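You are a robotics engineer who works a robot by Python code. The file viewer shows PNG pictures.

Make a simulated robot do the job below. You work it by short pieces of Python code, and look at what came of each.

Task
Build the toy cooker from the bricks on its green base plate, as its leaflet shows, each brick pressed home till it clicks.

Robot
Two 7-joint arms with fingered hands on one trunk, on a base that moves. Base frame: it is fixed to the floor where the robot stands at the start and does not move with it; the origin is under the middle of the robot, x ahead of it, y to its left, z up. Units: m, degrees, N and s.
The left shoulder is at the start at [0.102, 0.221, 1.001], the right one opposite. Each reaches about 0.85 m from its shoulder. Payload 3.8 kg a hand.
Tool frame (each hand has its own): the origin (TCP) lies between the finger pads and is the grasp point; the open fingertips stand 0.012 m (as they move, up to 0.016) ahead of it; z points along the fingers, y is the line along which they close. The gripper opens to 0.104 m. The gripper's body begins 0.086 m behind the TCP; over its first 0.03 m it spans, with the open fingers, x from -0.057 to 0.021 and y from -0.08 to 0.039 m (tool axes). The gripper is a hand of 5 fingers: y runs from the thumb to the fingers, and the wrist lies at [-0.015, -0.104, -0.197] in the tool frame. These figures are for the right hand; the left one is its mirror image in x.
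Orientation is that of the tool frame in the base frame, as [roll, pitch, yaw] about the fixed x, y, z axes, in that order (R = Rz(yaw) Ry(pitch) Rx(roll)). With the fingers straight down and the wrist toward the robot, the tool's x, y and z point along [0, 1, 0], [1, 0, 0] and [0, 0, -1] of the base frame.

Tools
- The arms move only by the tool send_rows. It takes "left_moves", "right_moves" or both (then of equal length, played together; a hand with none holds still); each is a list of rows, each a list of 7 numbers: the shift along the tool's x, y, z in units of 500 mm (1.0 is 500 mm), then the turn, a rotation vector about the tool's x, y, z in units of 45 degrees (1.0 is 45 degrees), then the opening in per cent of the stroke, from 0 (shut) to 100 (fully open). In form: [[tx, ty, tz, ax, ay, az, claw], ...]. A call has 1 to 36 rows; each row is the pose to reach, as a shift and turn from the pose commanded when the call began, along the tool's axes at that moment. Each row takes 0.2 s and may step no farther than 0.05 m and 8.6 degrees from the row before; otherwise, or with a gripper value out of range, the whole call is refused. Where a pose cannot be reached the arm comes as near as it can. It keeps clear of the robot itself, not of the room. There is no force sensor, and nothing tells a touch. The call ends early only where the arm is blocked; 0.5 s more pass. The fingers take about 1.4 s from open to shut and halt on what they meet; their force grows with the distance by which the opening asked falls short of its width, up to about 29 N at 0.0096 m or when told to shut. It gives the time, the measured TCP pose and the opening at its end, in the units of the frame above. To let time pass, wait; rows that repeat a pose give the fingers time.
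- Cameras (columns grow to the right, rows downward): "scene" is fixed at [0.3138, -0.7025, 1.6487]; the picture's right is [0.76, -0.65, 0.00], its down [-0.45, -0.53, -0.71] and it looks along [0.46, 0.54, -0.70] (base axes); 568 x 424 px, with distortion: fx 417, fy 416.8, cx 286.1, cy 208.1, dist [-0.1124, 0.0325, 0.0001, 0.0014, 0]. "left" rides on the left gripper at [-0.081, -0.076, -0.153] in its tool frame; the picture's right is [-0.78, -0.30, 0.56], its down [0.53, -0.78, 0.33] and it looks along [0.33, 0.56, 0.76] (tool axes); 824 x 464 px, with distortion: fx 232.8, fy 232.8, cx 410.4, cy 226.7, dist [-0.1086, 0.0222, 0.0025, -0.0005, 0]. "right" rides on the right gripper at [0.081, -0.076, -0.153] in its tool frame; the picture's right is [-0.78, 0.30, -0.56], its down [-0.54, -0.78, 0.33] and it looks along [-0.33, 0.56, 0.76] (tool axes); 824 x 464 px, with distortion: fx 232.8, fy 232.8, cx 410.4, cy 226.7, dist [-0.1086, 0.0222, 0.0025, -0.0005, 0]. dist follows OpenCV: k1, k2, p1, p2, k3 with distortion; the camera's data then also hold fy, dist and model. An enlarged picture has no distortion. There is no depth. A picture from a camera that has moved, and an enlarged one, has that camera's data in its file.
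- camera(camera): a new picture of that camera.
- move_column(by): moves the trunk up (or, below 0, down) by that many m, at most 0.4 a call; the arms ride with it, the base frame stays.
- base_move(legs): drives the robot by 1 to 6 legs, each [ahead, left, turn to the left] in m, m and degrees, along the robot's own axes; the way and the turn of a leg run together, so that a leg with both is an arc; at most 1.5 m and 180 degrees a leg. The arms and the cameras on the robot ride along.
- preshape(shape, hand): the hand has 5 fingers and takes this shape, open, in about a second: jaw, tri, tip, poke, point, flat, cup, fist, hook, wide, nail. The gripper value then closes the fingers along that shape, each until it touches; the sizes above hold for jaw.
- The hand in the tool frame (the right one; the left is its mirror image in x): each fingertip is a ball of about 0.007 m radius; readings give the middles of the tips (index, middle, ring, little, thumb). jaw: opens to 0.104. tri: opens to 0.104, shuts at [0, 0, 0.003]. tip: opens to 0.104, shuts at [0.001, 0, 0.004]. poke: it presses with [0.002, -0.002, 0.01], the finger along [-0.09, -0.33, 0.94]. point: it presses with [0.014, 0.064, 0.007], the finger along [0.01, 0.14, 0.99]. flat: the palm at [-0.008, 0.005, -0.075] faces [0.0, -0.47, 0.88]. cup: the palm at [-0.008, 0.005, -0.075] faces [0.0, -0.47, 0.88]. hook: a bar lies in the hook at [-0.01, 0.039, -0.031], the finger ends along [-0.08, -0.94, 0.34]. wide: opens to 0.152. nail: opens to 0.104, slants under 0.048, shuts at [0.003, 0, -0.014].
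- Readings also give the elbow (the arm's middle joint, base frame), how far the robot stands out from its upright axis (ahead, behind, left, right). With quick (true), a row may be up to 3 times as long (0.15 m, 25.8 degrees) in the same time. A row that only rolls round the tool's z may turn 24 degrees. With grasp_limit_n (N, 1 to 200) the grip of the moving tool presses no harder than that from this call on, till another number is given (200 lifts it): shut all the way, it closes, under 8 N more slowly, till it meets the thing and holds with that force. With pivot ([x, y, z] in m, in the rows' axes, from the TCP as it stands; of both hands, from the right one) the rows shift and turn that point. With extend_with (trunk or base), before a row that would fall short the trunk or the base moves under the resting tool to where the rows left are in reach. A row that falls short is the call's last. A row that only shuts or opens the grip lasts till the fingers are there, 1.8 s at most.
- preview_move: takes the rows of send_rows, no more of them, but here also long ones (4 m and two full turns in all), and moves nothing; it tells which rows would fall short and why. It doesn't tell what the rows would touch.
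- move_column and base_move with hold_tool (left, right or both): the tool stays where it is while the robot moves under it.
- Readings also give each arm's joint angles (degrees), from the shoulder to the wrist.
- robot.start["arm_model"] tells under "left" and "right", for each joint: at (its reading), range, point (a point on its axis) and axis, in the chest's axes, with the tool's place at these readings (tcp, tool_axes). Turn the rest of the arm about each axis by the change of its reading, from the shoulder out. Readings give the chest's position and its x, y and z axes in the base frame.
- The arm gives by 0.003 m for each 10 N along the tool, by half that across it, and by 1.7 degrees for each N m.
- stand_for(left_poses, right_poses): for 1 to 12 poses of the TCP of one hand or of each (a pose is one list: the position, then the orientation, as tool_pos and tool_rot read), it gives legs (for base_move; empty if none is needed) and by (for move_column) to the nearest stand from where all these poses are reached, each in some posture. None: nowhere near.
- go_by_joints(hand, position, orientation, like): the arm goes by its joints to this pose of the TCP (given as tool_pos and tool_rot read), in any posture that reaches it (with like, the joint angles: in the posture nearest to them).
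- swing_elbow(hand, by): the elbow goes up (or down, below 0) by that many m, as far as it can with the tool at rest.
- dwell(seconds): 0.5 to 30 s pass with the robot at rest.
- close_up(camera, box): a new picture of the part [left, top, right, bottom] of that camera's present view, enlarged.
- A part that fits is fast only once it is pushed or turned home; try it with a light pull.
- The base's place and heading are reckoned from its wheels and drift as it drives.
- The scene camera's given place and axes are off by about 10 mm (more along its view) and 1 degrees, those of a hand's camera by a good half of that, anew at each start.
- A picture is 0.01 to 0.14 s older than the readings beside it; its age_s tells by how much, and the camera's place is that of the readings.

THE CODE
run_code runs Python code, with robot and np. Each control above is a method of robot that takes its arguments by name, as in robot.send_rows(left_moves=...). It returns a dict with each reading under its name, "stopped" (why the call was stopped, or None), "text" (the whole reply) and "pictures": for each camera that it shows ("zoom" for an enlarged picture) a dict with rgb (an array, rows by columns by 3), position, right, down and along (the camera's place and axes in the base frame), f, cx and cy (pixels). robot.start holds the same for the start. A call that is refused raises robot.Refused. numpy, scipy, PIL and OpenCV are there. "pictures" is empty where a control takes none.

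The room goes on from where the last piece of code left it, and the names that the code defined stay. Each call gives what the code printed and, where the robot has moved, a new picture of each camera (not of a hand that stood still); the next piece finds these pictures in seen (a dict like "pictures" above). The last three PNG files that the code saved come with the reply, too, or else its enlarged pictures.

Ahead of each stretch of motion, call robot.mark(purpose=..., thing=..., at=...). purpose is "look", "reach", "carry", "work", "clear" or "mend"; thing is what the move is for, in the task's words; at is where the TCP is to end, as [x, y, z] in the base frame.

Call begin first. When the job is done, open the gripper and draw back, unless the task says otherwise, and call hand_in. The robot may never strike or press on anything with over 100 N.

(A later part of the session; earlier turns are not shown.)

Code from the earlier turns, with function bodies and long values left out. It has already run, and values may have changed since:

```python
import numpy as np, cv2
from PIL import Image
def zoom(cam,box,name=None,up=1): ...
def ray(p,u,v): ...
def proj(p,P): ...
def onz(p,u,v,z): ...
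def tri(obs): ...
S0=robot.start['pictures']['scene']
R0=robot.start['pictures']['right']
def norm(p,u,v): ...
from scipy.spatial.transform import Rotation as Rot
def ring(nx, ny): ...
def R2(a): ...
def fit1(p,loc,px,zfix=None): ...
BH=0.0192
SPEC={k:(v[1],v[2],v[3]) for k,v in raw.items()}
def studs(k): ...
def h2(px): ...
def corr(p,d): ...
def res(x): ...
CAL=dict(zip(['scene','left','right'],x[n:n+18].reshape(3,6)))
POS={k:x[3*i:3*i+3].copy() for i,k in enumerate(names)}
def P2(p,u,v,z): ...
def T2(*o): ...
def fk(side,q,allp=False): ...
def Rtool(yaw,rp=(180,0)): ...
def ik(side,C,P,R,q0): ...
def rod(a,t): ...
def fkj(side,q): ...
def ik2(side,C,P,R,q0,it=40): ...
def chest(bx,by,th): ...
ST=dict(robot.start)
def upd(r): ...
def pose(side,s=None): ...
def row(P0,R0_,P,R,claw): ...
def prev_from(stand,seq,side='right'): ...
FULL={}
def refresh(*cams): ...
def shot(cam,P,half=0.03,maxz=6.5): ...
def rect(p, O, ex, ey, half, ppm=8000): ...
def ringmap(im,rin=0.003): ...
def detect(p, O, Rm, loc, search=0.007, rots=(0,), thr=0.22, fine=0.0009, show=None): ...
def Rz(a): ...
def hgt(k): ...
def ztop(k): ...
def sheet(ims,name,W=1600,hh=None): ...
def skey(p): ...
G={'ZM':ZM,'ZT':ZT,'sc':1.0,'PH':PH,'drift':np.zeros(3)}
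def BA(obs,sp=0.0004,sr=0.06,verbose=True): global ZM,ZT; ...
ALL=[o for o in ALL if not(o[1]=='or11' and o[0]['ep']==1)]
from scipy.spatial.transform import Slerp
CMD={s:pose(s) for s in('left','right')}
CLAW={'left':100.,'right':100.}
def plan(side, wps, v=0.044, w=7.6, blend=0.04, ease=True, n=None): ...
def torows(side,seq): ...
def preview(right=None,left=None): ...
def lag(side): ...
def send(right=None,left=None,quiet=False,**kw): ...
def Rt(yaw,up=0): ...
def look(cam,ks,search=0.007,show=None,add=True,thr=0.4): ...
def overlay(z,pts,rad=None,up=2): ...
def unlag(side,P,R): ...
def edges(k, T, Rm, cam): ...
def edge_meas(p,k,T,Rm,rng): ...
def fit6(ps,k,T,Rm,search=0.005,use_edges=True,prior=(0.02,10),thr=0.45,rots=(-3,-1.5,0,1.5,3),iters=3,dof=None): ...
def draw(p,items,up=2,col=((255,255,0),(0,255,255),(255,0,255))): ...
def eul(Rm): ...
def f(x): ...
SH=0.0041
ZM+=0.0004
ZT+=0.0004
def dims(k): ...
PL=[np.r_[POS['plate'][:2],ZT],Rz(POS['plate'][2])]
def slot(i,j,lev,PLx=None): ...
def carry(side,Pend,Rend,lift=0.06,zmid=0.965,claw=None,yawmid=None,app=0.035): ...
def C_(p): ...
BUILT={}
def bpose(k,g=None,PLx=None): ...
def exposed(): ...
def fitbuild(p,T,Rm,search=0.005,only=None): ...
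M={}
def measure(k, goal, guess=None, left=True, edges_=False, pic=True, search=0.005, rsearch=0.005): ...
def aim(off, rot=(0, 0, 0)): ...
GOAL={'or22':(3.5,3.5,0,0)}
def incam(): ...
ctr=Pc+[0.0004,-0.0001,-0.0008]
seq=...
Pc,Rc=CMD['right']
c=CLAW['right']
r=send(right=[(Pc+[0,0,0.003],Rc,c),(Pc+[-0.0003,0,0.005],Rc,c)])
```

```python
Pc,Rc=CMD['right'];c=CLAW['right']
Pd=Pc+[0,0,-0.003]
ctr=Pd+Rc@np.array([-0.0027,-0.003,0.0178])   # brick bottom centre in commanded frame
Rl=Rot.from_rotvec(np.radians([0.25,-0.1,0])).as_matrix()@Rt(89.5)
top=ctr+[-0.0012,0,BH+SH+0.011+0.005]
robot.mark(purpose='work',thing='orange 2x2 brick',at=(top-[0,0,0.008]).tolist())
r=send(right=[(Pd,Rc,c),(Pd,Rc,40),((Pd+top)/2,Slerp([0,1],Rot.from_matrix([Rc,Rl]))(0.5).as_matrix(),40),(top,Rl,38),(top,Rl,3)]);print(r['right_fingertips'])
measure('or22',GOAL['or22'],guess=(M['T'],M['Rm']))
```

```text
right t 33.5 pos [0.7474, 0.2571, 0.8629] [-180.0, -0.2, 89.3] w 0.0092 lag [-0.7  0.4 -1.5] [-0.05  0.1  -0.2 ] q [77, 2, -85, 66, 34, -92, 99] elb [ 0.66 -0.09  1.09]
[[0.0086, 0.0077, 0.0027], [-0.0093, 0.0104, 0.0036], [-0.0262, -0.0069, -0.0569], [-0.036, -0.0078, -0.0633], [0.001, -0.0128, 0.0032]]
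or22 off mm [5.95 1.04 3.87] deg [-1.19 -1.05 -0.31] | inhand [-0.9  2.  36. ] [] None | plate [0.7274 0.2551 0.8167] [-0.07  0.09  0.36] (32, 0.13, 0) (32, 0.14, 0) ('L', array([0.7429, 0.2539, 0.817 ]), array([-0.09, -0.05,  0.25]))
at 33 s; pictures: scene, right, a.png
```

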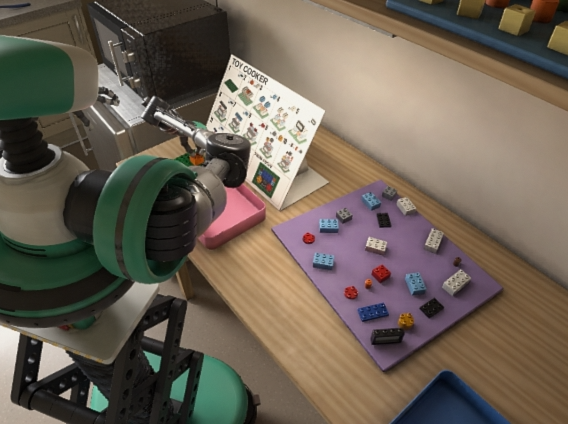

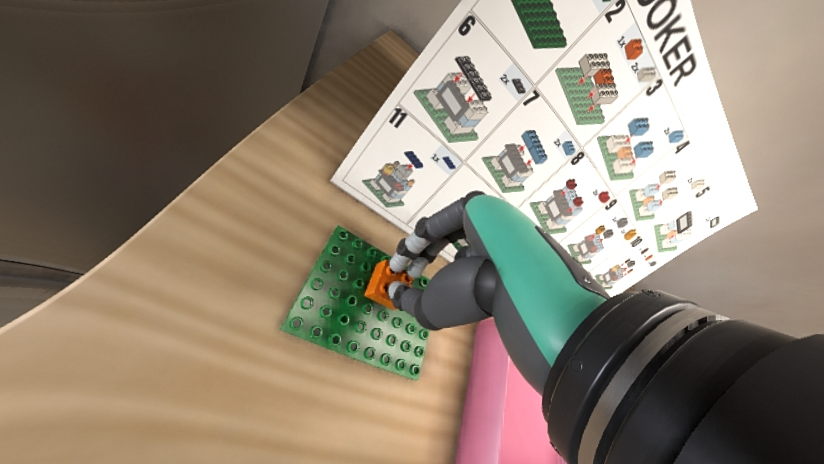

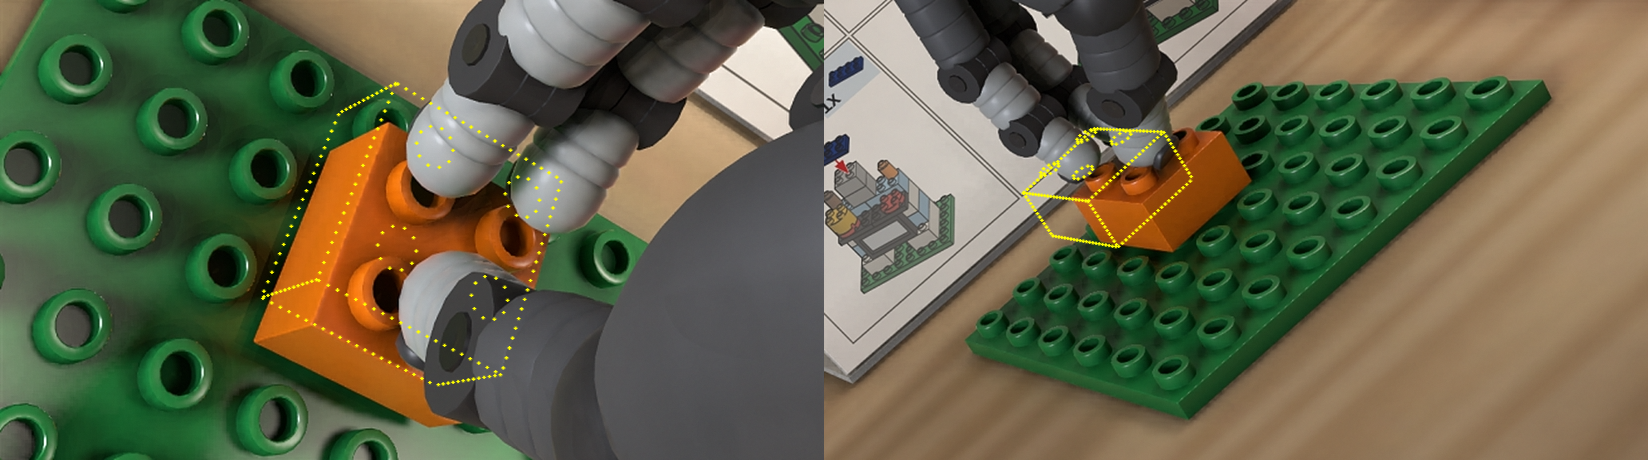

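```python
M['PLL']=(PL[0].copy()+[0,-0.001,0],PL[1].copy())
Tg,Rg=bpose('or22',GOAL['or22'])
measure('or22',GOAL['or22'],guess=(Tg+[0,0,0.003],Rg),edges_=True,search=0.002)
Image.fromarray(draw(M['zl'],[('or22',M['Tg'],M['Rg']),('or22',M['T'],M['Rm'])],2)).save('b.png')
```

```text
or22 off mm [-1.38 -2.72  1.55] deg [-4.93  4.29 -2.55] | inhand [-4.8 -5.3 38.3] [2, 1] 3.46 | plate [0.7274 0.2551 0.8167] [-0.06  0.13  0.37] (32, 0.13, 0) (40, 0.14, 0) ('L', array([0.7268, 0.2539, 0.8171]), array([-0.1 , -0.05,  0.27]))
at 33 s; pictures: a.png, b.png
```

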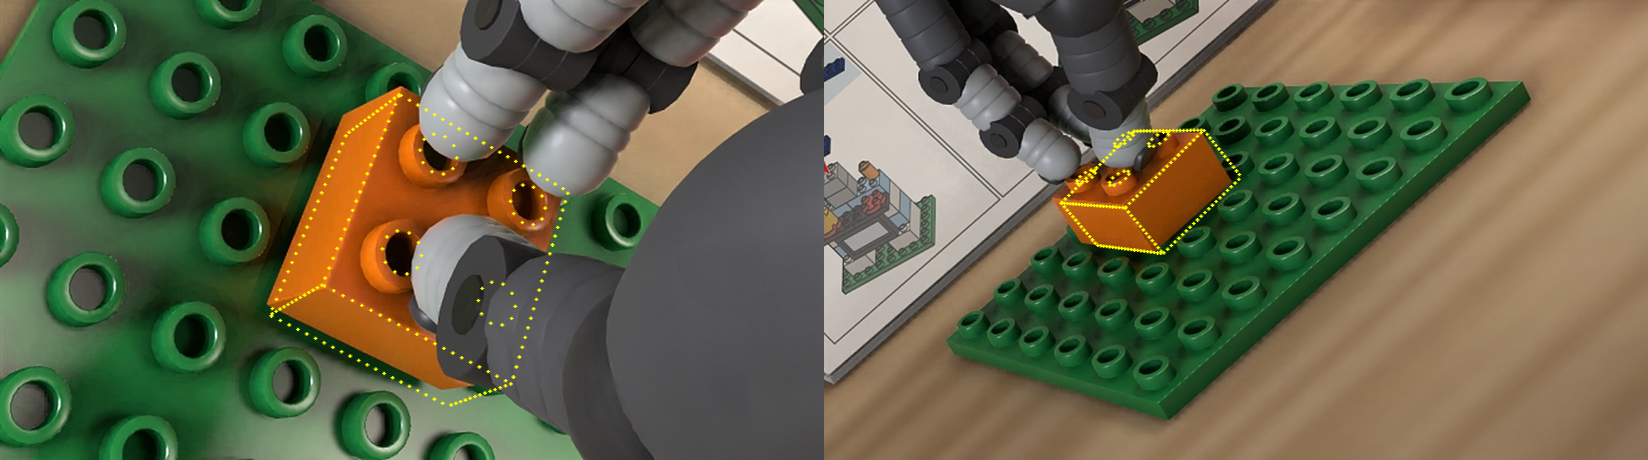

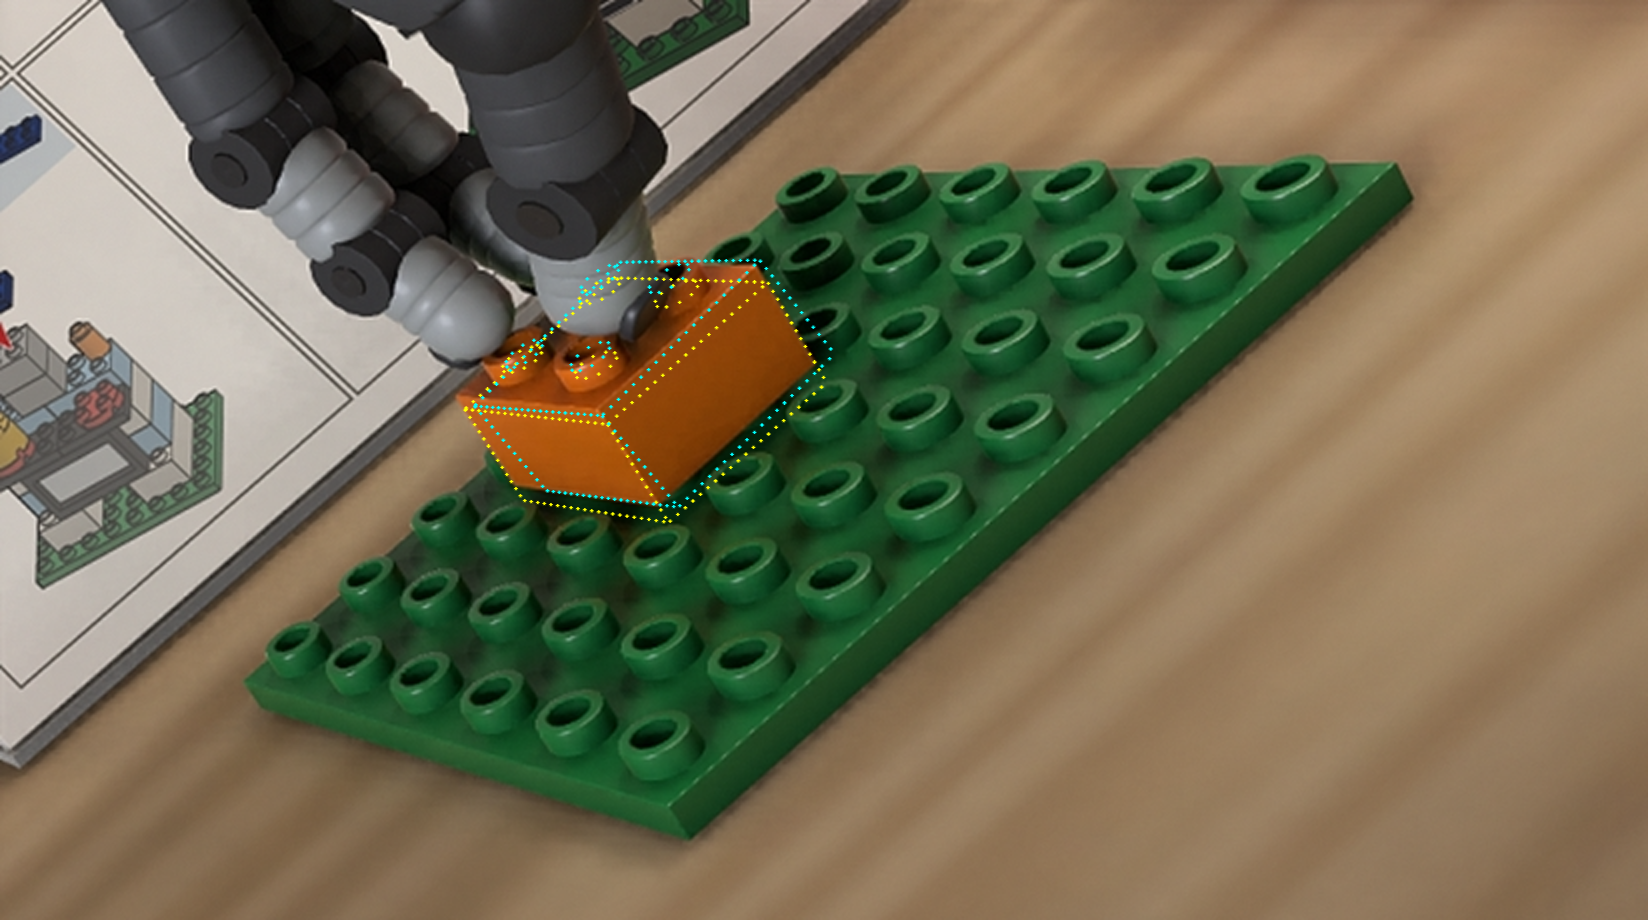

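```python
smp=[(R0,robot.start)]+[(o[0],o[0]['st']) for o in ALL if o[0]['cam']=='right' and 'st' in o[0]]+[(M['zb'],M['zb']['st'])]
seenk={};
for p,s_ in smp:
    P,R=pose('right',s_);Mc=np.array([p['right'],p['down'],p['along']]).T
    seenk[skey(p)]=(R.T@(p['position']-P),R.T@Mc)
for v in seenk.values(): print(np.round(v[0]*1e3,1),np.round(v[1].T.ravel(),4))
```

```text
Traceback (most recent call last):
  File "code46", line 5, in <module>
    seenk[skey(p)]=(R.T@(p['position']-P),R.T@Mc)
          ~~~~^^^
  File "code19", line 2, in skey
    def skey(p): return (p['cam'],)+tuple(np.round(p['position'],4))+tuple(np.round(p['along'],4))
                         ~^^^^^^^
KeyError: 'cam'
at 33 s; pictures: none, as the robot has not moved
```

```python
R0['cam']='right'
seenk={};
for p,s_ in smp:
    P,R=pose('right',s_);Mc=np.array([p['right'],p['down'],p['along']]).T
    seenk[skey(p)]=(R.T@(p['position']-P),R.T@Mc)
for v in seenk.values(): print(np.round(v[0]*1e3,1),np.round(v[1].T.ravel(),4))
```

```text
[  81.9  -76.4 -151.6] [-0.7759  0.2959 -0.5572 -0.5355 -0.7759  0.3336 -0.3336  0.5571  0.7604]
[  80.4  -74.4 -152.4] [-0.7751  0.2974 -0.5576 -0.536  -0.7767  0.3309 -0.3347  0.5553  0.7613]
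[  80.3  -75.4 -154.1] [-0.7772  0.2948 -0.556  -0.5336 -0.7768  0.3343 -0.3333  0.5565  0.761 ]
[  79.9  -74.5 -153.3] [-0.7767  0.2948 -0.5566 -0.5344 -0.7764  0.3342 -0.3336  0.557   0.7606]
at 33 s; pictures: none, as the robot has not moved
```

```python
MP=np.array([0.0808,-0.0757,-0.153]);MR=np.array([[-0.7763,0.2955,-0.5568],[-0.5348,-0.7764,0.3335],[-0.3337,0.5566,0.7608]]).T
U,_,Vt=np.linalg.svd(MR);MR=U@Vt
def tcp_from(p):
    R=np.array([p['right'],p['down'],p['along']]).T@MR.T;U,_,Vt=np.linalg.svd(R);R=U@Vt
    return np.array(p['position'])-R@MP,R
def fitseat(ps,k,Tg,Rg,lat=0.00015):
    # height and tilt of a piece that is on its studs
    best=None
    for h0 in np.arange(-0.0005,0.0051,0.0005):
        n=0
        for p in ps:
            L,px,nn=edge_meas(p,k,Tg+Rg[:,2]*h0,Rg,3);
            if len(L): n+=np.exp(-(((proj(C_(p),L@Rg.T+Tg+Rg[:,2]*h0)-px)*nn).sum(1)/1.0)**2).sum()
        if best is None or n>best[0]: best=(n,h0)
    return fit6(ps,k,Tg+Rg[:,2]*best[1],Rg,search=0.0006,rots=(0,),use_edges=True,thr=0.6,dof=np.r_[lat,lat,0.002,np.radians([1.5,1.5,.3])])
def survey():
    refresh('right','left')
    hmax=max([0]+[(g[2]+SPEC[n][2])*BH for n,g in BUILT.items()])
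    zp=shot('right',PL[0]+[0,0,hmax*.3],0.066);Tp,Rp,i1=fitbuild(zp,*PL,search=0.007)
    dl=M.get('dl',np.array([0,-0.001,0]))
    zl=shot('left',Tp+[0,0,0.01+hmax*.5],0.06);Tl,Rl,i2=fitbuild(zl,np.r_[Tp[:2],ZT]+dl,Rz(eul(Rp)[2]),search=0.006);M['PLL']=(Tl,Rl)
    zl['fix']=(Rp@Rl.T,Tp-Rp@Rl.T@Tl)
    PL[0]=np.r_[Tp[:2],ZT];PL[1]=Rz(eul(Rp)[2])
    M.update(Tp=Tp,Rp=Rp,zp=zp,zl=zl,tcp=tcp_from(zp))
    return 'plate %s %s %s %s L-R %s'%(np.round(Tp,4),eul(Rp),i1,i2,np.round((Tl-Tp)*1e3,1))
def seat(k,goal=None,pic=True,do=True):
    goal=goal or GOAL[k];s=survey() if do else ''
    Tg,Rg=bpose(k,goal,(M['Tp'],M['Rp']));hb=max(dims(k)[:2])/2+0.008
    zb=shot('right',Tg+[0,0,hgt(k)*.6],hb);zl=M['zl']
    T,Rm,info=fitseat([zb,zl],k,Tg,Rg);Rp=M['Rp']
    d=Rp.T@(T-Tg);a=np.degrees(Rot.from_matrix(Rp.T@Rm@Rg.T@Rp).as_rotvec())
    M.update(T=T,Rm=Rm,Tg=Tg,Rg=Rg,d=d,a=a,zb=zb)
    print(k,'SEAT off mm',np.round(d*1e3,2),'deg',np.round(a,2),info['ns'],info['ne'],'tcp-slot',np.round(Rp.T@(M['tcp'][0]-Tg)*1e3,1),s)
    if pic: sheet([draw(zb,[(k,T,Rm)],1),draw(zl,[(k,T,Rm)],1)],'a.png',W=1700)
    return d,a
def tcp_to(Pw):
    # commanded position that brings the TCP to Pw (in the frame of the last survey)
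    return CMD['right'][0]+(np.array(Pw)-M['tcp'][0])
seat('or22')
Pt=tcp_to(M['Tg']+[-0.0005,0,0.0033+BH+SH+0.011]);Pc,Rc=CMD['right']
print(Pc,Pt)
r=send(right=[(np.r_[Pt[:2],Pc[2]],Rc,3),(Pt+[0,0,-0.003],Rc,3),(Pt+[0,0,-0.006],Rc,3),(Pt+[0,0,-0.009],Rc,3)]);print(r['right_fingertips'])
seat('or22')
```

```text
or22 SEAT off mm [-0.03 -0.22  3.11] deg [-0.48  0.44  0.18] [1] 133 tcp-slot [ 5.2  1.  40.2] plate [0.7274 0.2551 0.8167] [-0.06  0.12  0.37] (32, 0.13, 0) (40, 0.16, 0) L-R [-0.3 -1.3  0.3]
[0.74811802 0.25668211 0.86439686] [0.74237868 0.25560619 0.86182206]
right t 34.8 pos [0.7438, 0.2552, 0.8598] [179.7, -0.6, 89.3] w 0.009 lag [ 1.4 -0.4  7. ] [ 0.35 -0.21 -0.2 ] q [76, 2, -85, 66, 33, -91, 100] elb [ 0.65 -0.09  1.09]
[[0.0086, 0.0077, 0.0027], [-0.0093, 0.0104, 0.0036], [-0.0245, -0.0052, -0.0637], [-0.037, -0.0056, -0.0691], [0.001, -0.0128, 0.0032]]
or22 SEAT off mm [-0.06 -0.3  -0.16] deg [ 0.04  0.1  -0.15] [1] 149 tcp-slot [ 4.8  1.5 36.6] plate [0.7223 0.255  0.8161] [-0.05  0.14 -0.4 ] (32, 0.13, 0) (40, 0.13, 0) L-R [ 0.8 -2.   0.1]
at 35 s; pictures: scene, right, a.png
```

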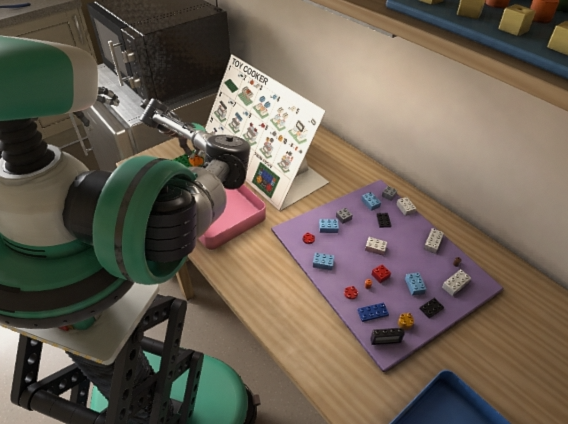

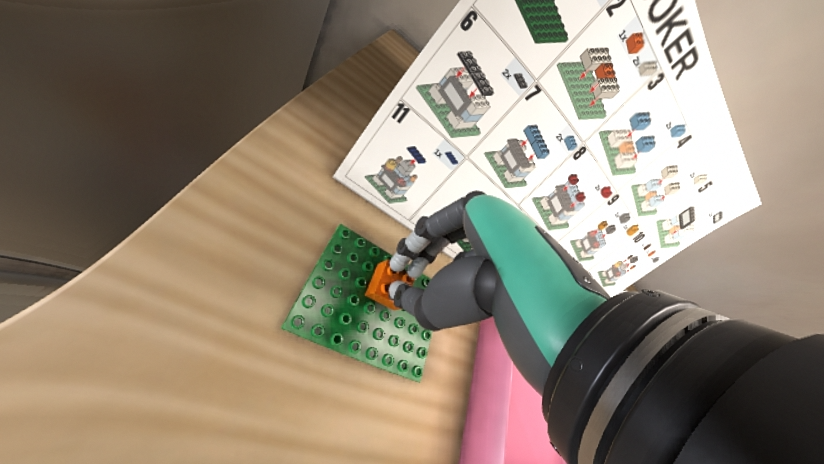

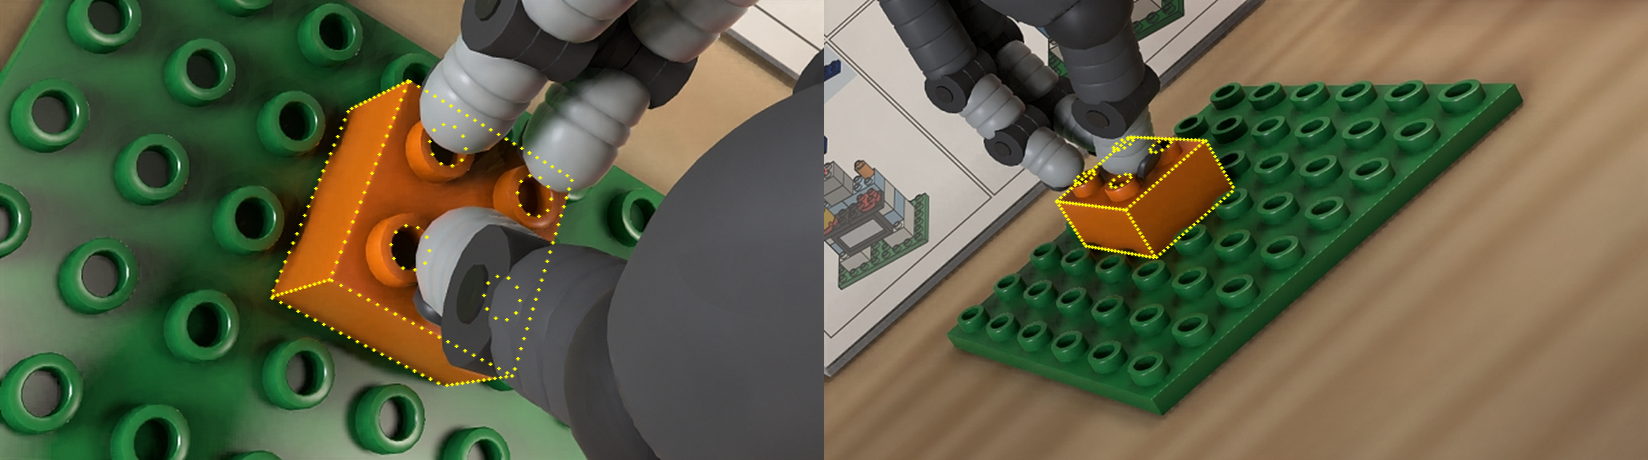

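```python
P,R=M['tcp'];tips=[P+R@np.array(t) for t in np.array(ST['right_fingertips'])[[0,1,4]]]
z1=shot('left',P+[0,0,-0.01],0.02,maxz=7);z1['fix']=M['zl']['fix']
z2=shot('right',P+[0,0,-0.005],0.018,maxz=7)
Image.fromarray(overlay(z1,tips,0.007)).save('a.png');Image.fromarray(overlay(z2,tips,0.007)).save('b.png')
print(z1['f'],z2['f'])
```

```text
2329.8 1697.8
at 35 s; pictures: a.png, b.png
```

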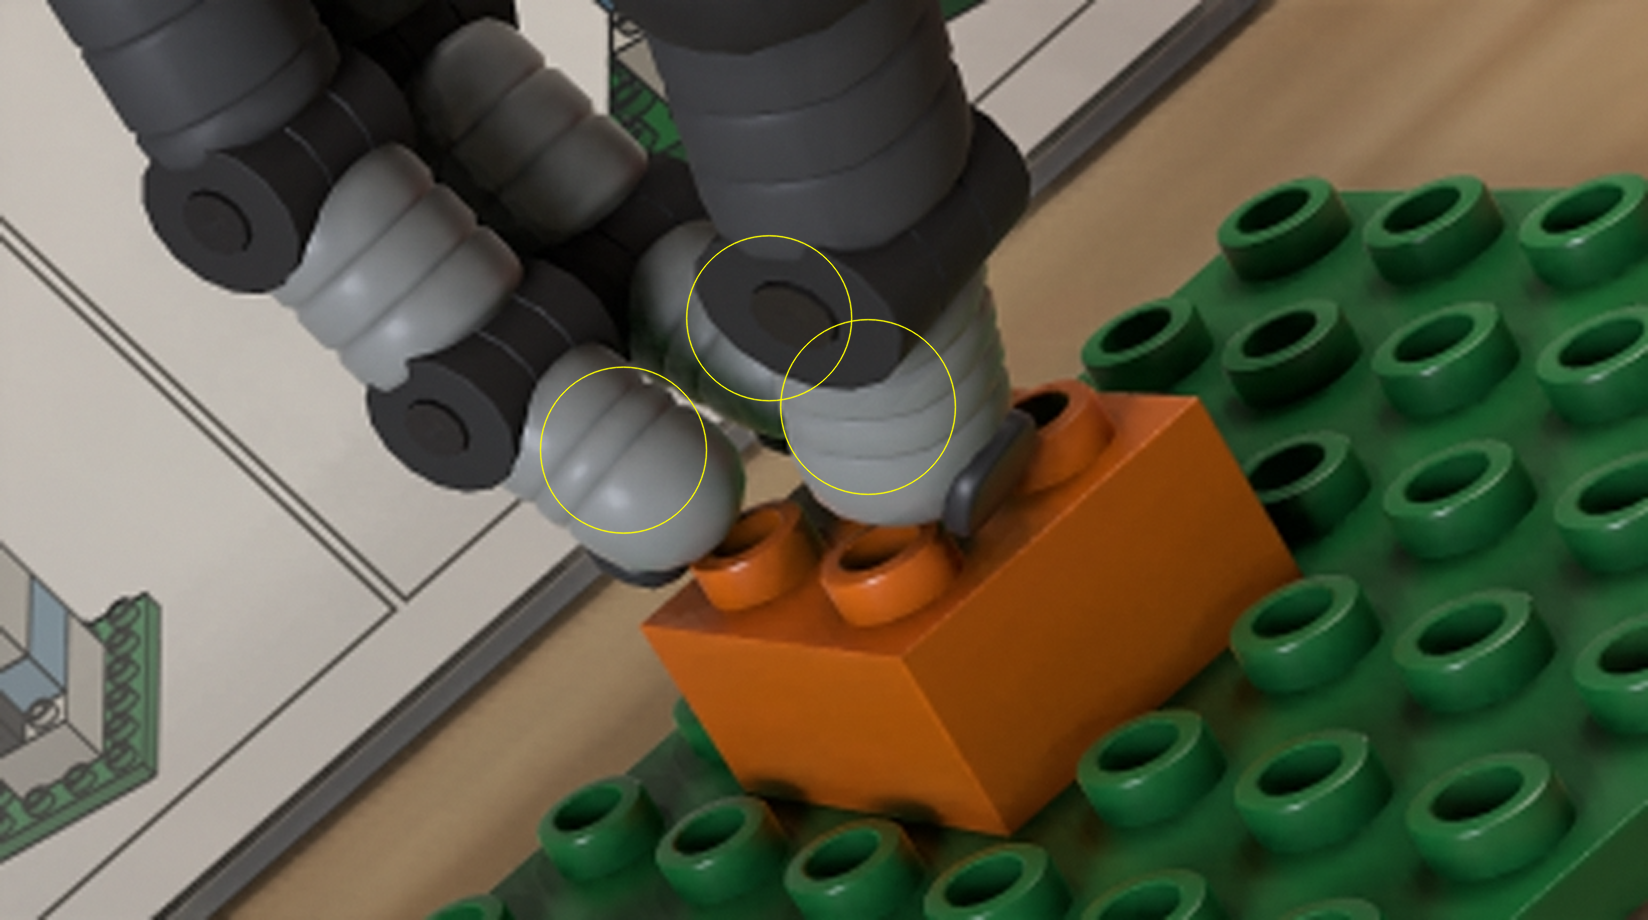

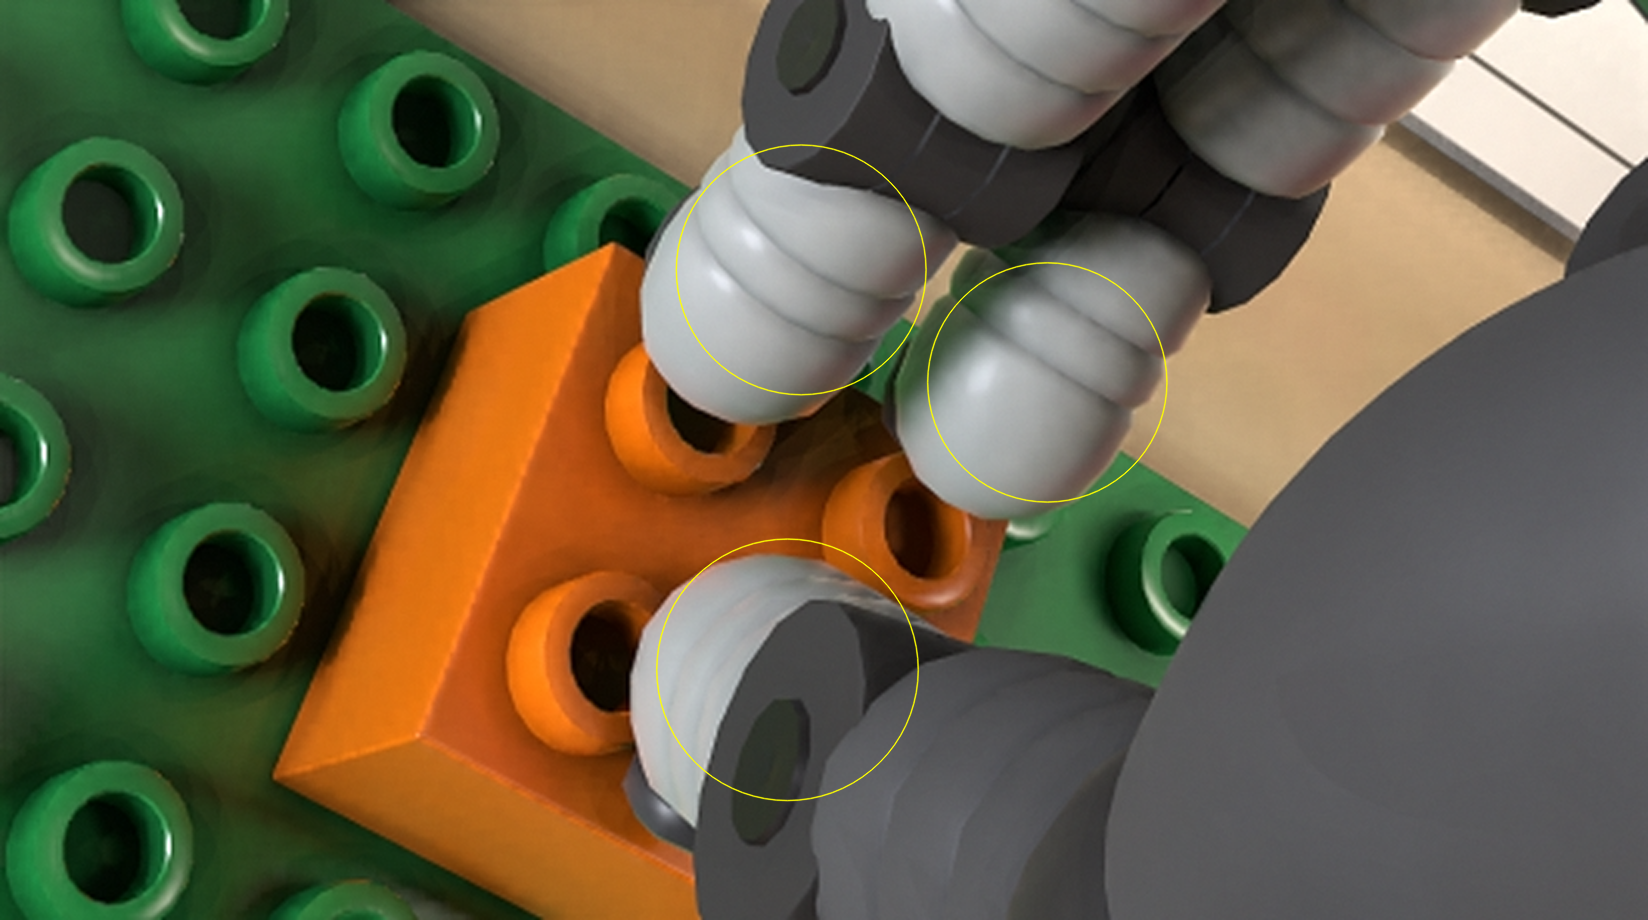

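```python
import inspect
zt_=MR.T@np.array([0,0,1.])   # tool z in camera axes
target_z=CAL['right'][:3]@zt_-0.0035
DZ=0.0035
CAL['right'][:3]+=-DZ*zt_
for c_,p in (('left',FULL['left']),('scene',S0)):
    Mc=np.array([p['right'],p['down'],p['along']]).T;CAL[c_][:3]+=Mc.T@[0,0,DZ]
ZM+=DZ;ZT+=DZ;G['ZM']=ZM;G['ZT']=ZT;PL[0][2]=ZT
print(ZM,ZT,CAL)
BUILT['or22']=GOAL['or22']
seat('or22')
P,R=M['tcp'];tips=[P+R@np.array(t) for t in np.array(ST['right_fingertips'])[[0,1,4]]]
z1=shot('left',P+[0,0,-0.01],0.02,maxz=7);z1['fix']=M['zl']['fix']
z2=shot('right',P+[0,0,-0.005],0.018,maxz=7)
sheet([overlay(z1,tips,0.007,1),overlay(z2,tips,0.007,1)],'b.png',W=1700)
def pickpose(k,yaw,hg,xo=0.0,yo=0.0):
    R=Rt(yaw);return np.r_[POS[k][:2],ZM+hg]+R[:,0]*xo+R[:,1]*yo,R
def reachseq(g,R,op,up=0.05,zmid=0.965,app=0.065,first=None):
    P0,R0_=CMD['right'];sl=Slerp([0,1],Rot.from_matrix([R0_,R]));y0=eul(R0_)[2]%360;y1=eul(R)[2];y1=y1+360 if y1<-90 else y1
    ym=lambda t: Rt(y0+(y1-y0)*t)
    wps=[(P0+[0,0,up],R0_,first if first is not None else CLAW['right']),([0.775,0.02,max(zmid,P0[2]+up)],Rt(np.clip(y0+(y1-y0)*.35,85,135)),op),([0.80,-0.15,zmid],Rt(np.clip(y0+(y1-y0)*.6,80,130)),op),(g+[0,0,app],R,op),(g+[0,0,0.018],R,op)]
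    return plan('right',wps)+[(g+[0,0,0.006],R,op),(g,R,op)]
g,R=pickpose('w24B',POS['w24B'][2]-90,0.0195,xo=-0.001)
seq=reachseq(g,R,80);print(len(seq),preview(right=seq))
```

```text
0.8325263296154348 0.8203597731452563 {'scene': array([-0.007779  ,  0.00540409, -0.00584124, -0.01318728, -0.00376842,
       -0.00909659]), 'left': array([ 0.00092934, -0.00072519,  0.0025016 ,  0.00825119, -0.00453702,
        0.00879356]), 'right': array([ 0.00107489, -0.00354772, -0.00412055,  0.00150346,  0.01417611,
       -0.00305148])}
or22 SEAT off mm [-0.06 -0.33 -0.15] deg [ 0.01  0.16 -0.17] [1] 148 tcp-slot [ 4.9  1.5 33.1] plate [0.7224 0.255  0.8195] [-0.07  0.09 -0.41] (34, 0.12, 0) (41, 0.16, 0) L-R [ 0.7 -1.9  0.2]
24 every row is in reach
right fingertips at the last pose, as now bent (base frame): [[0.978, -0.53, 0.849], [0.98, -0.549, 0.848], [0.963, -0.564, 0.916], [0.961, -0.575, 0.921], [0.956, -0.538, 0.849]]
at 35 s; pictures: scene, a.png, b.png
```

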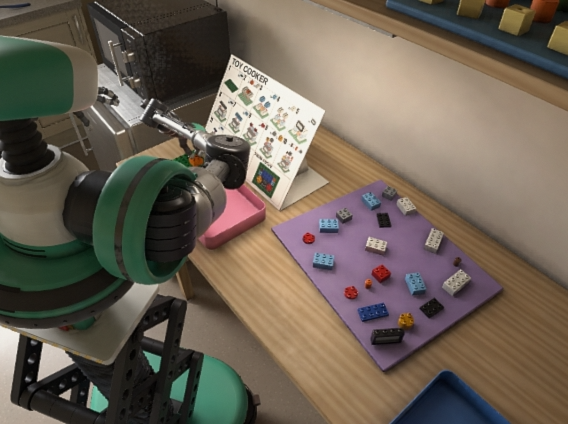

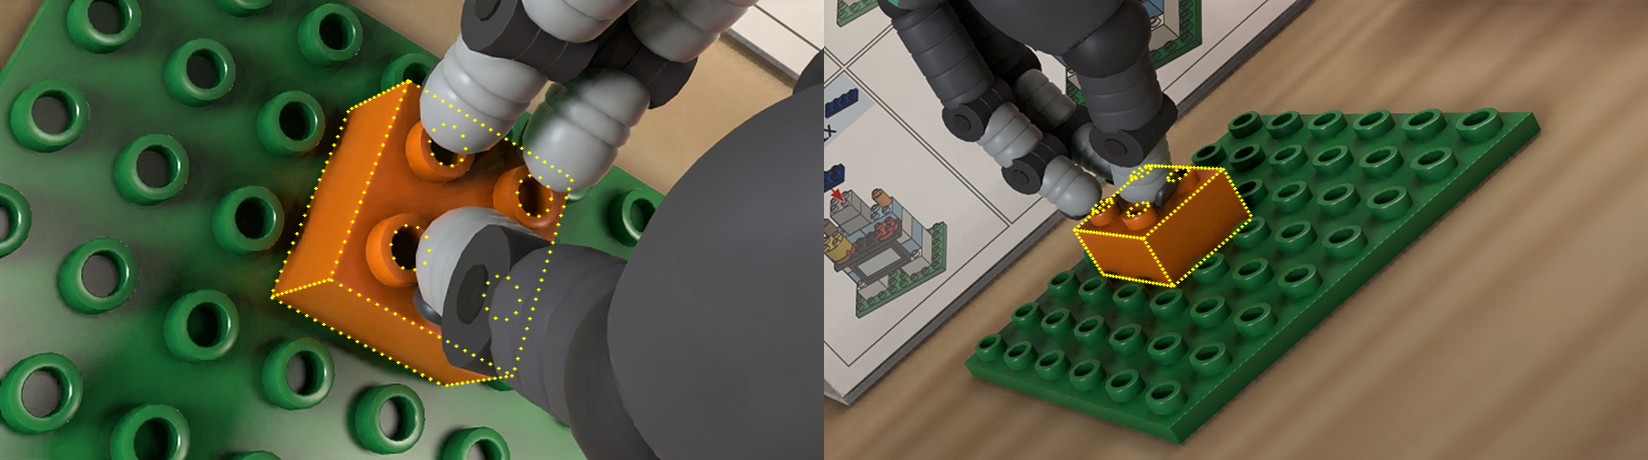

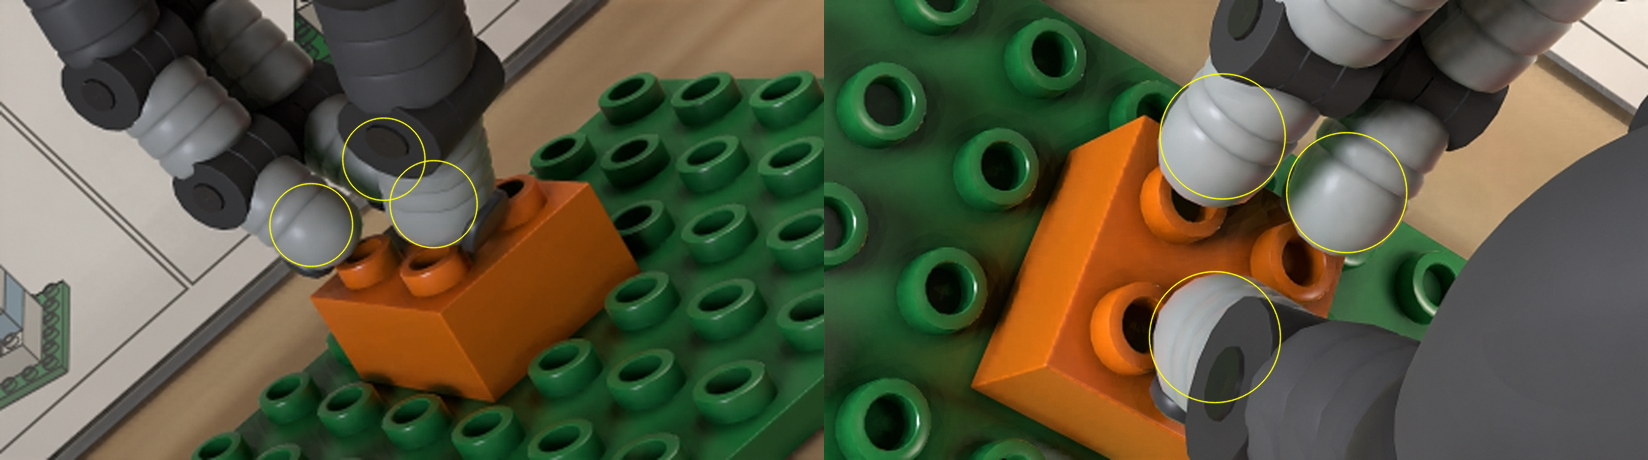

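```python
robot.mark(purpose='reach',thing='white 2x4 brick',at=g.tolist())
r=send(right=seq[:-2]);print(r['right_fingertips'])
def locate(k,search=0.006,pic=None):
    refresh('right');T=np.r_[POS[k][:2],ZM];zb=shot('right',T+[0,0,hgt(k)],max(dims(k)[:2])/2+0.012)
    T,Rm,info=fit6([zb],k,T,Rz(POS[k][2]),use_edges=False,search=search,dof=np.r_[.01,.01,.0015,np.radians([.3,.3,5])])
    M['tcp']=tcp_from(zb);print(k,'at',np.round(T,4),eul(Rm),'vs',np.round(POS[k],4),info['ns'],info['rs'],'tcp-cmd',np.round((M['tcp'][0]-CMD['right'][0])*1e3,1))
    if pic: Image.fromarray(draw(zb,[(k,T,Rm)],1)).save(pic)
    return T,Rm
T,Rm=locate('w24B',pic='a.png')
```

```text
right t 39.7 pos [0.9696, -0.5394, 0.8679] [-179.7, 0.1, 86.7] w 0.0822 lag [ 0.9 -0.8 -2.1] [-0.08  0.31  0.18] q [72, 103, -95, 73, 101, -28, 6] elb [ 0.56 -0.52  1.2 ]
[[0.0086, 0.0495, 0.004], [-0.0076, 0.0484, 0.0043], [-0.0247, -0.0062, -0.0556], [-0.0364, -0.0081, -0.062], [-0.0006, -0.0493, 0.0034]]
w24B at [ 0.9677 -0.5385  0.8317] [-3.0000e-02 -3.0000e-02  1.7644e+02] vs [  0.9688  -0.5376 176.524 ] [8] 0.03 tcp-cmd [ 0.1 -1.1 -2.6]
at 40 s; pictures: scene, right, a.png
```

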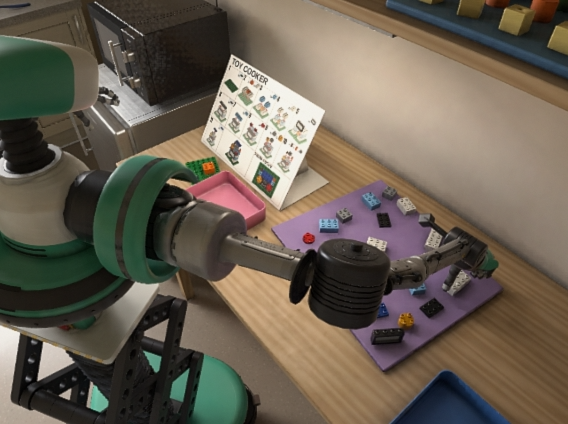

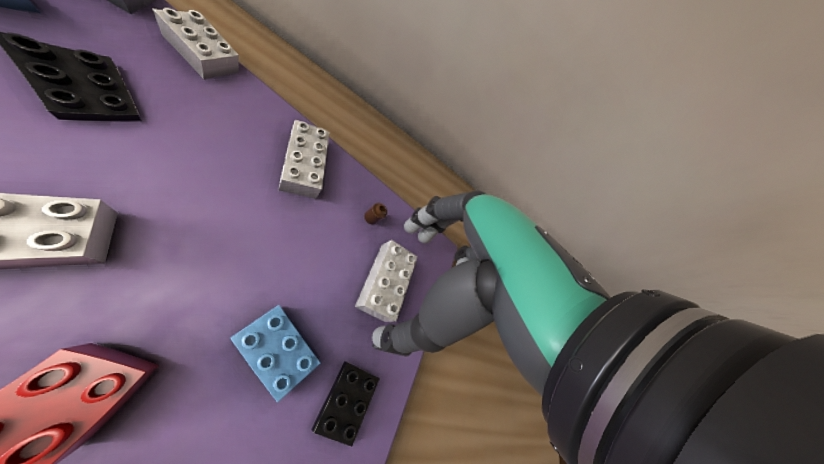

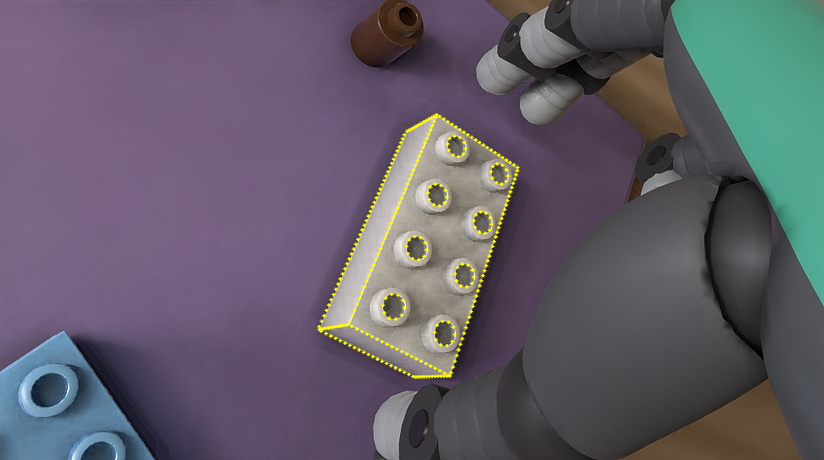

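```python
def grip(k,T,Rm,yaw,hg,claw,xo=0.0,yo=0.0,op=None):
    R=Rt(yaw);gw=T+[0,0,hg]+R[:,0]*xo+R[:,1]*yo;Pg=tcp_to(gw)
    Rg=R@M['tcp'][1].T@CMD['right'][1];Rg=Slerp([0,1],Rot.from_matrix([CMD['right'][1],Rg]))(0.7).as_matrix()
    op=op or CLAW['right'];P0=CMD['right'][0]
    r=send(right=[(np.r_[Pg[:2],0.35*P0[2]+0.65*Pg[2]],Rg,op),(Pg,Rg,op),(Pg,Rg,claw)]);print(r['right_fingertips'])
    refresh('right');zb=shot('right',T+[0,0,hgt(k)*.7],max(dims(k)[:2])/2+0.008)
    T,Rm,info=fit6([zb],k,T,Rm,use_edges=len(studs(k))<4 or SPEC[k][1]==1,search=0.004);P,R=tcp_from(zb);M['tcp']=(P,R)
    M['inh']=(R.T@(T-P),R.T@Rm);print(k,'held',np.round(T,4),eul(Rm),'inhand',np.round(M['inh'][0]*1e3,1),info['ns'],info['rs'])
    Image.fromarray(draw(zb,[(k,T,Rm)],1)).save('a.png')
grip('w24B',T,Rm,eul(Rm)[2]-90,0.0195,51,xo=-0.001,op=76)
```

```text
right t 41.6 pos [0.969, -0.539, 0.8541] [179.8, -0.2, 86.7] w 0.0506 lag [ 1.4 -0.6  0.3] [0.13 0.03 0.27] q [71, 102, -97, 72, 103, -25, 5] elb [ 0.57 -0.52  1.2 ]
[[0.0077, 0.0331, 0.0037], [-0.0095, 0.0338, 0.0043], [-0.0255, -0.0071, -0.0618], [-0.0353, -0.0064, -0.066], [0.0001, -0.0346, 0.0029]]
w24B held [ 0.9672 -0.5377  0.8328] [ 5.0000e-02 -2.7000e-01  1.7642e+02] inhand [ 0.8 -1.2 21.4] [8] 0.08
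at 42 s; pictures: scene, right, a.png
```

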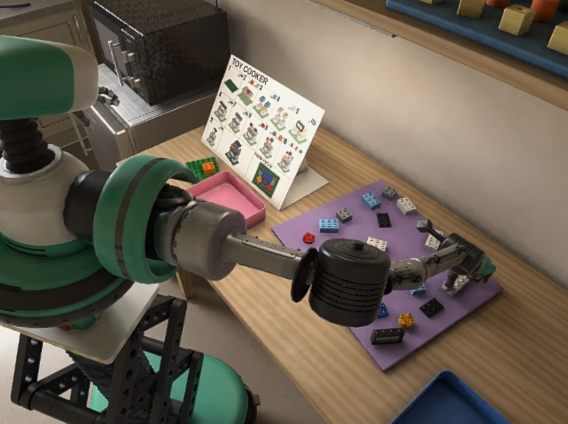

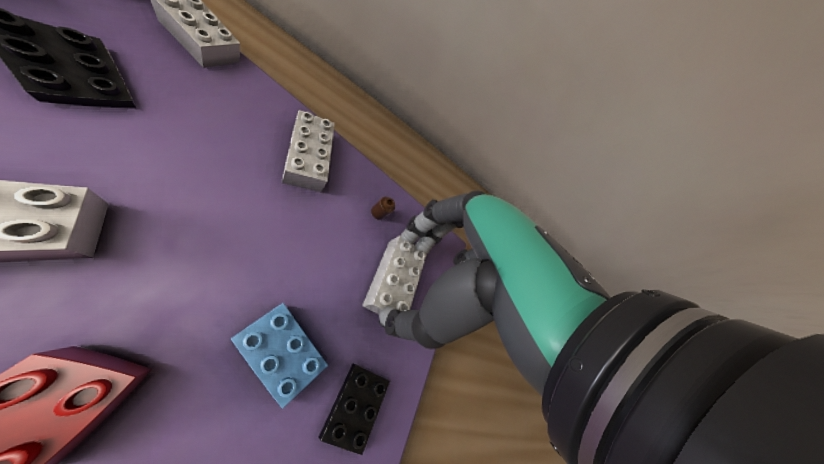

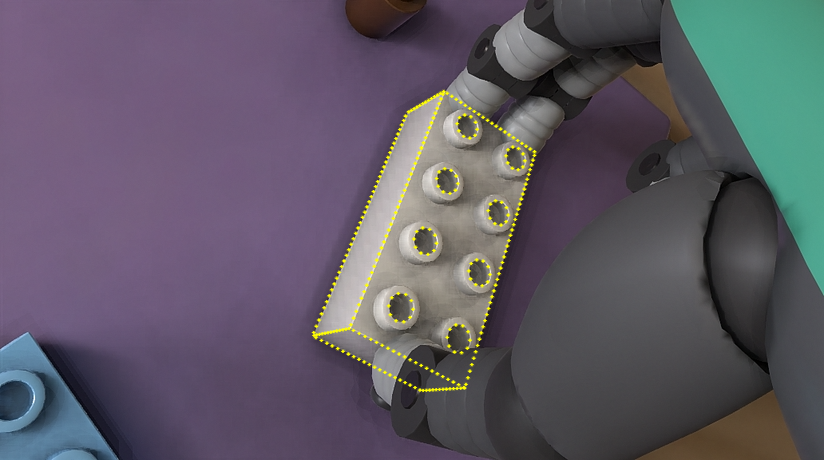

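```python
GOAL.update(w24B=(5.5,2.5,0,180),w24A=(1.5,2.5,0,180))
def toolfor(k,off,goal=None):
    Tg,Rg=bpose(k,goal or GOAL[k]);R=Rg@M['inh'][1].T
    return Tg+PL[1]@np.array(off)-R@M['inh'][0],R
def carryseq(Pend,Rend,lift=0.055,zmid=0.965,app=0.03,side=None):
    P0,R0_=CMD['right'];c=CLAW['right'];y0=eul(R0_)[2];y0=y0+360 if y0<-90 else y0;y1=eul(Rend)[2]%360
    zm=max(zmid,Pend[2]+app+0.01)
    wps=[(P0+[0,0,lift],R0_,c),([0.80,-0.15,zmid],Rt(np.clip(y0+(y1-y0)*.4,80,130)),c),([0.775,0.02,zm],Rt(np.clip(y0+(y1-y0)*.65,85,140)),c),(np.array(Pend)+[0,0,app],Rend,c),(np.array(Pend)+[0,0,0.006],Rend,c)]
    return [(P0+[0,0,0.008],R0_,c)]+plan('right',wps)+[(np.array(Pend),Rend,c)]
def measure(k,goal=None,guess=None,edges_=False,pic=True,search=0.005,left=True):
    goal=goal or GOAL[k];s=survey();P,R=M['tcp']
    T,Rm=guess if guess is not None else (P+R@M['inh'][0],R@M['inh'][1])
    zb=shot('right',T+Rm[:,2]*hgt(k)*.7,max(dims(k)[:2])/2+0.008);zl=M['zl'];Rp=M['Rp']
    T,Rm,info=fit6([zb],k,T,Rm,use_edges=edges_,search=search,rots=(-4,-2,0,2,4))
    if left and (edges_ or info['ns']==[] or info['ns'][0]<4): T,Rm,info=fit6([zb,zl],k,T,Rm,use_edges=edges_,search=0.001,rots=(0,),iters=2)
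    Tg,Rg=bpose(k,goal,(M['Tp'],Rp));d=Rp.T@(T-Tg);a=np.degrees(Rot.from_matrix(Rp.T@Rm@Rg.T@Rp).as_rotvec())
    M.update(inh=(R.T@(T-P),R.T@Rm),T=T,Rm=Rm,Tg=Tg,Rg=Rg,d=d,a=a,zb=zb,k=k,info=info)
    print(k,'off mm',np.round(d*1e3,2),'deg',np.round(a,2),'| inhand',np.round(M['inh'][0]*1e3,1),info['ns'],info['rs'],'|',s)
    if pic: sheet([draw(zb,[(k,T,Rm)],1),draw(zl,[(k,T,Rm)],1)],'a.png',W=1700)
    return d,a
def aim(off,rot=(0,0,0)):
    Rg=M['Rp']@Rot.from_rotvec(np.radians(rot)).as_matrix()@M['Rp'].T@M['Rg'];Tg=M['Tg']+M['Rp']@np.array(off)
    dR=Rg@M['Rm'].T;P,R=M['tcp'];Pc,Rc=CMD['right']
    return Pc+(Tg+dR@(P-M['T'])-P),dR@Rc
Ph,Rh=toolfor('w24B',[0,-0.003,0.027]);seq=carryseq(Ph,Rh);print(len(seq),preview(right=seq)[:200])
robot.mark(purpose='carry',thing='white 2x4 brick',at=toolfor('w24B',[0,0,0])[0].tolist())
r=send(right=seq);print(r['right_fingertips'])
measure('w24B')
```

```text
23 every row is in reach
right fingertips at the last pose, as now bent (base frame): [[0.757, 0.227, 0.871], [0.757, 0.21, 0.871], [0.716, 0.193, 0.935], [0.716, 0.182, 0.94], [0.689, 0.219, 0.871]]
right t 47.3 pos [0.7224, 0.2193, 0.874] [179.7, -0.3, 89.9] w 0.0519 lag [-0.7  0.1 -1.2] [ 0.04  0.15 -0.  ] q [76, 10, -84, 82, 34, -98, 103] elb [ 0.68 -0.12  1.09]
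[[0.0089, 0.033, 0.0044], [-0.0095, 0.0338, 0.0043], [-0.0261, -0.0069, -0.0554], [-0.0357, -0.0085, -0.0618], [0.0001, -0.0346, 0.0029]]
w24B off mm [ 0.27 -3.34 25.99] deg [-0.14  0.22 -2.78] | inhand [ 1.5 -0.8 21.6] [1] 0.0 | plate [0.7207 0.2579 0.8208] [-0.01 -0.    2.32] (2, 0.01, 0) (2, 0.0, 0) L-R [ 2.3 -1.  -0.2]
at 47 s; pictures: scene, right, a.png
```

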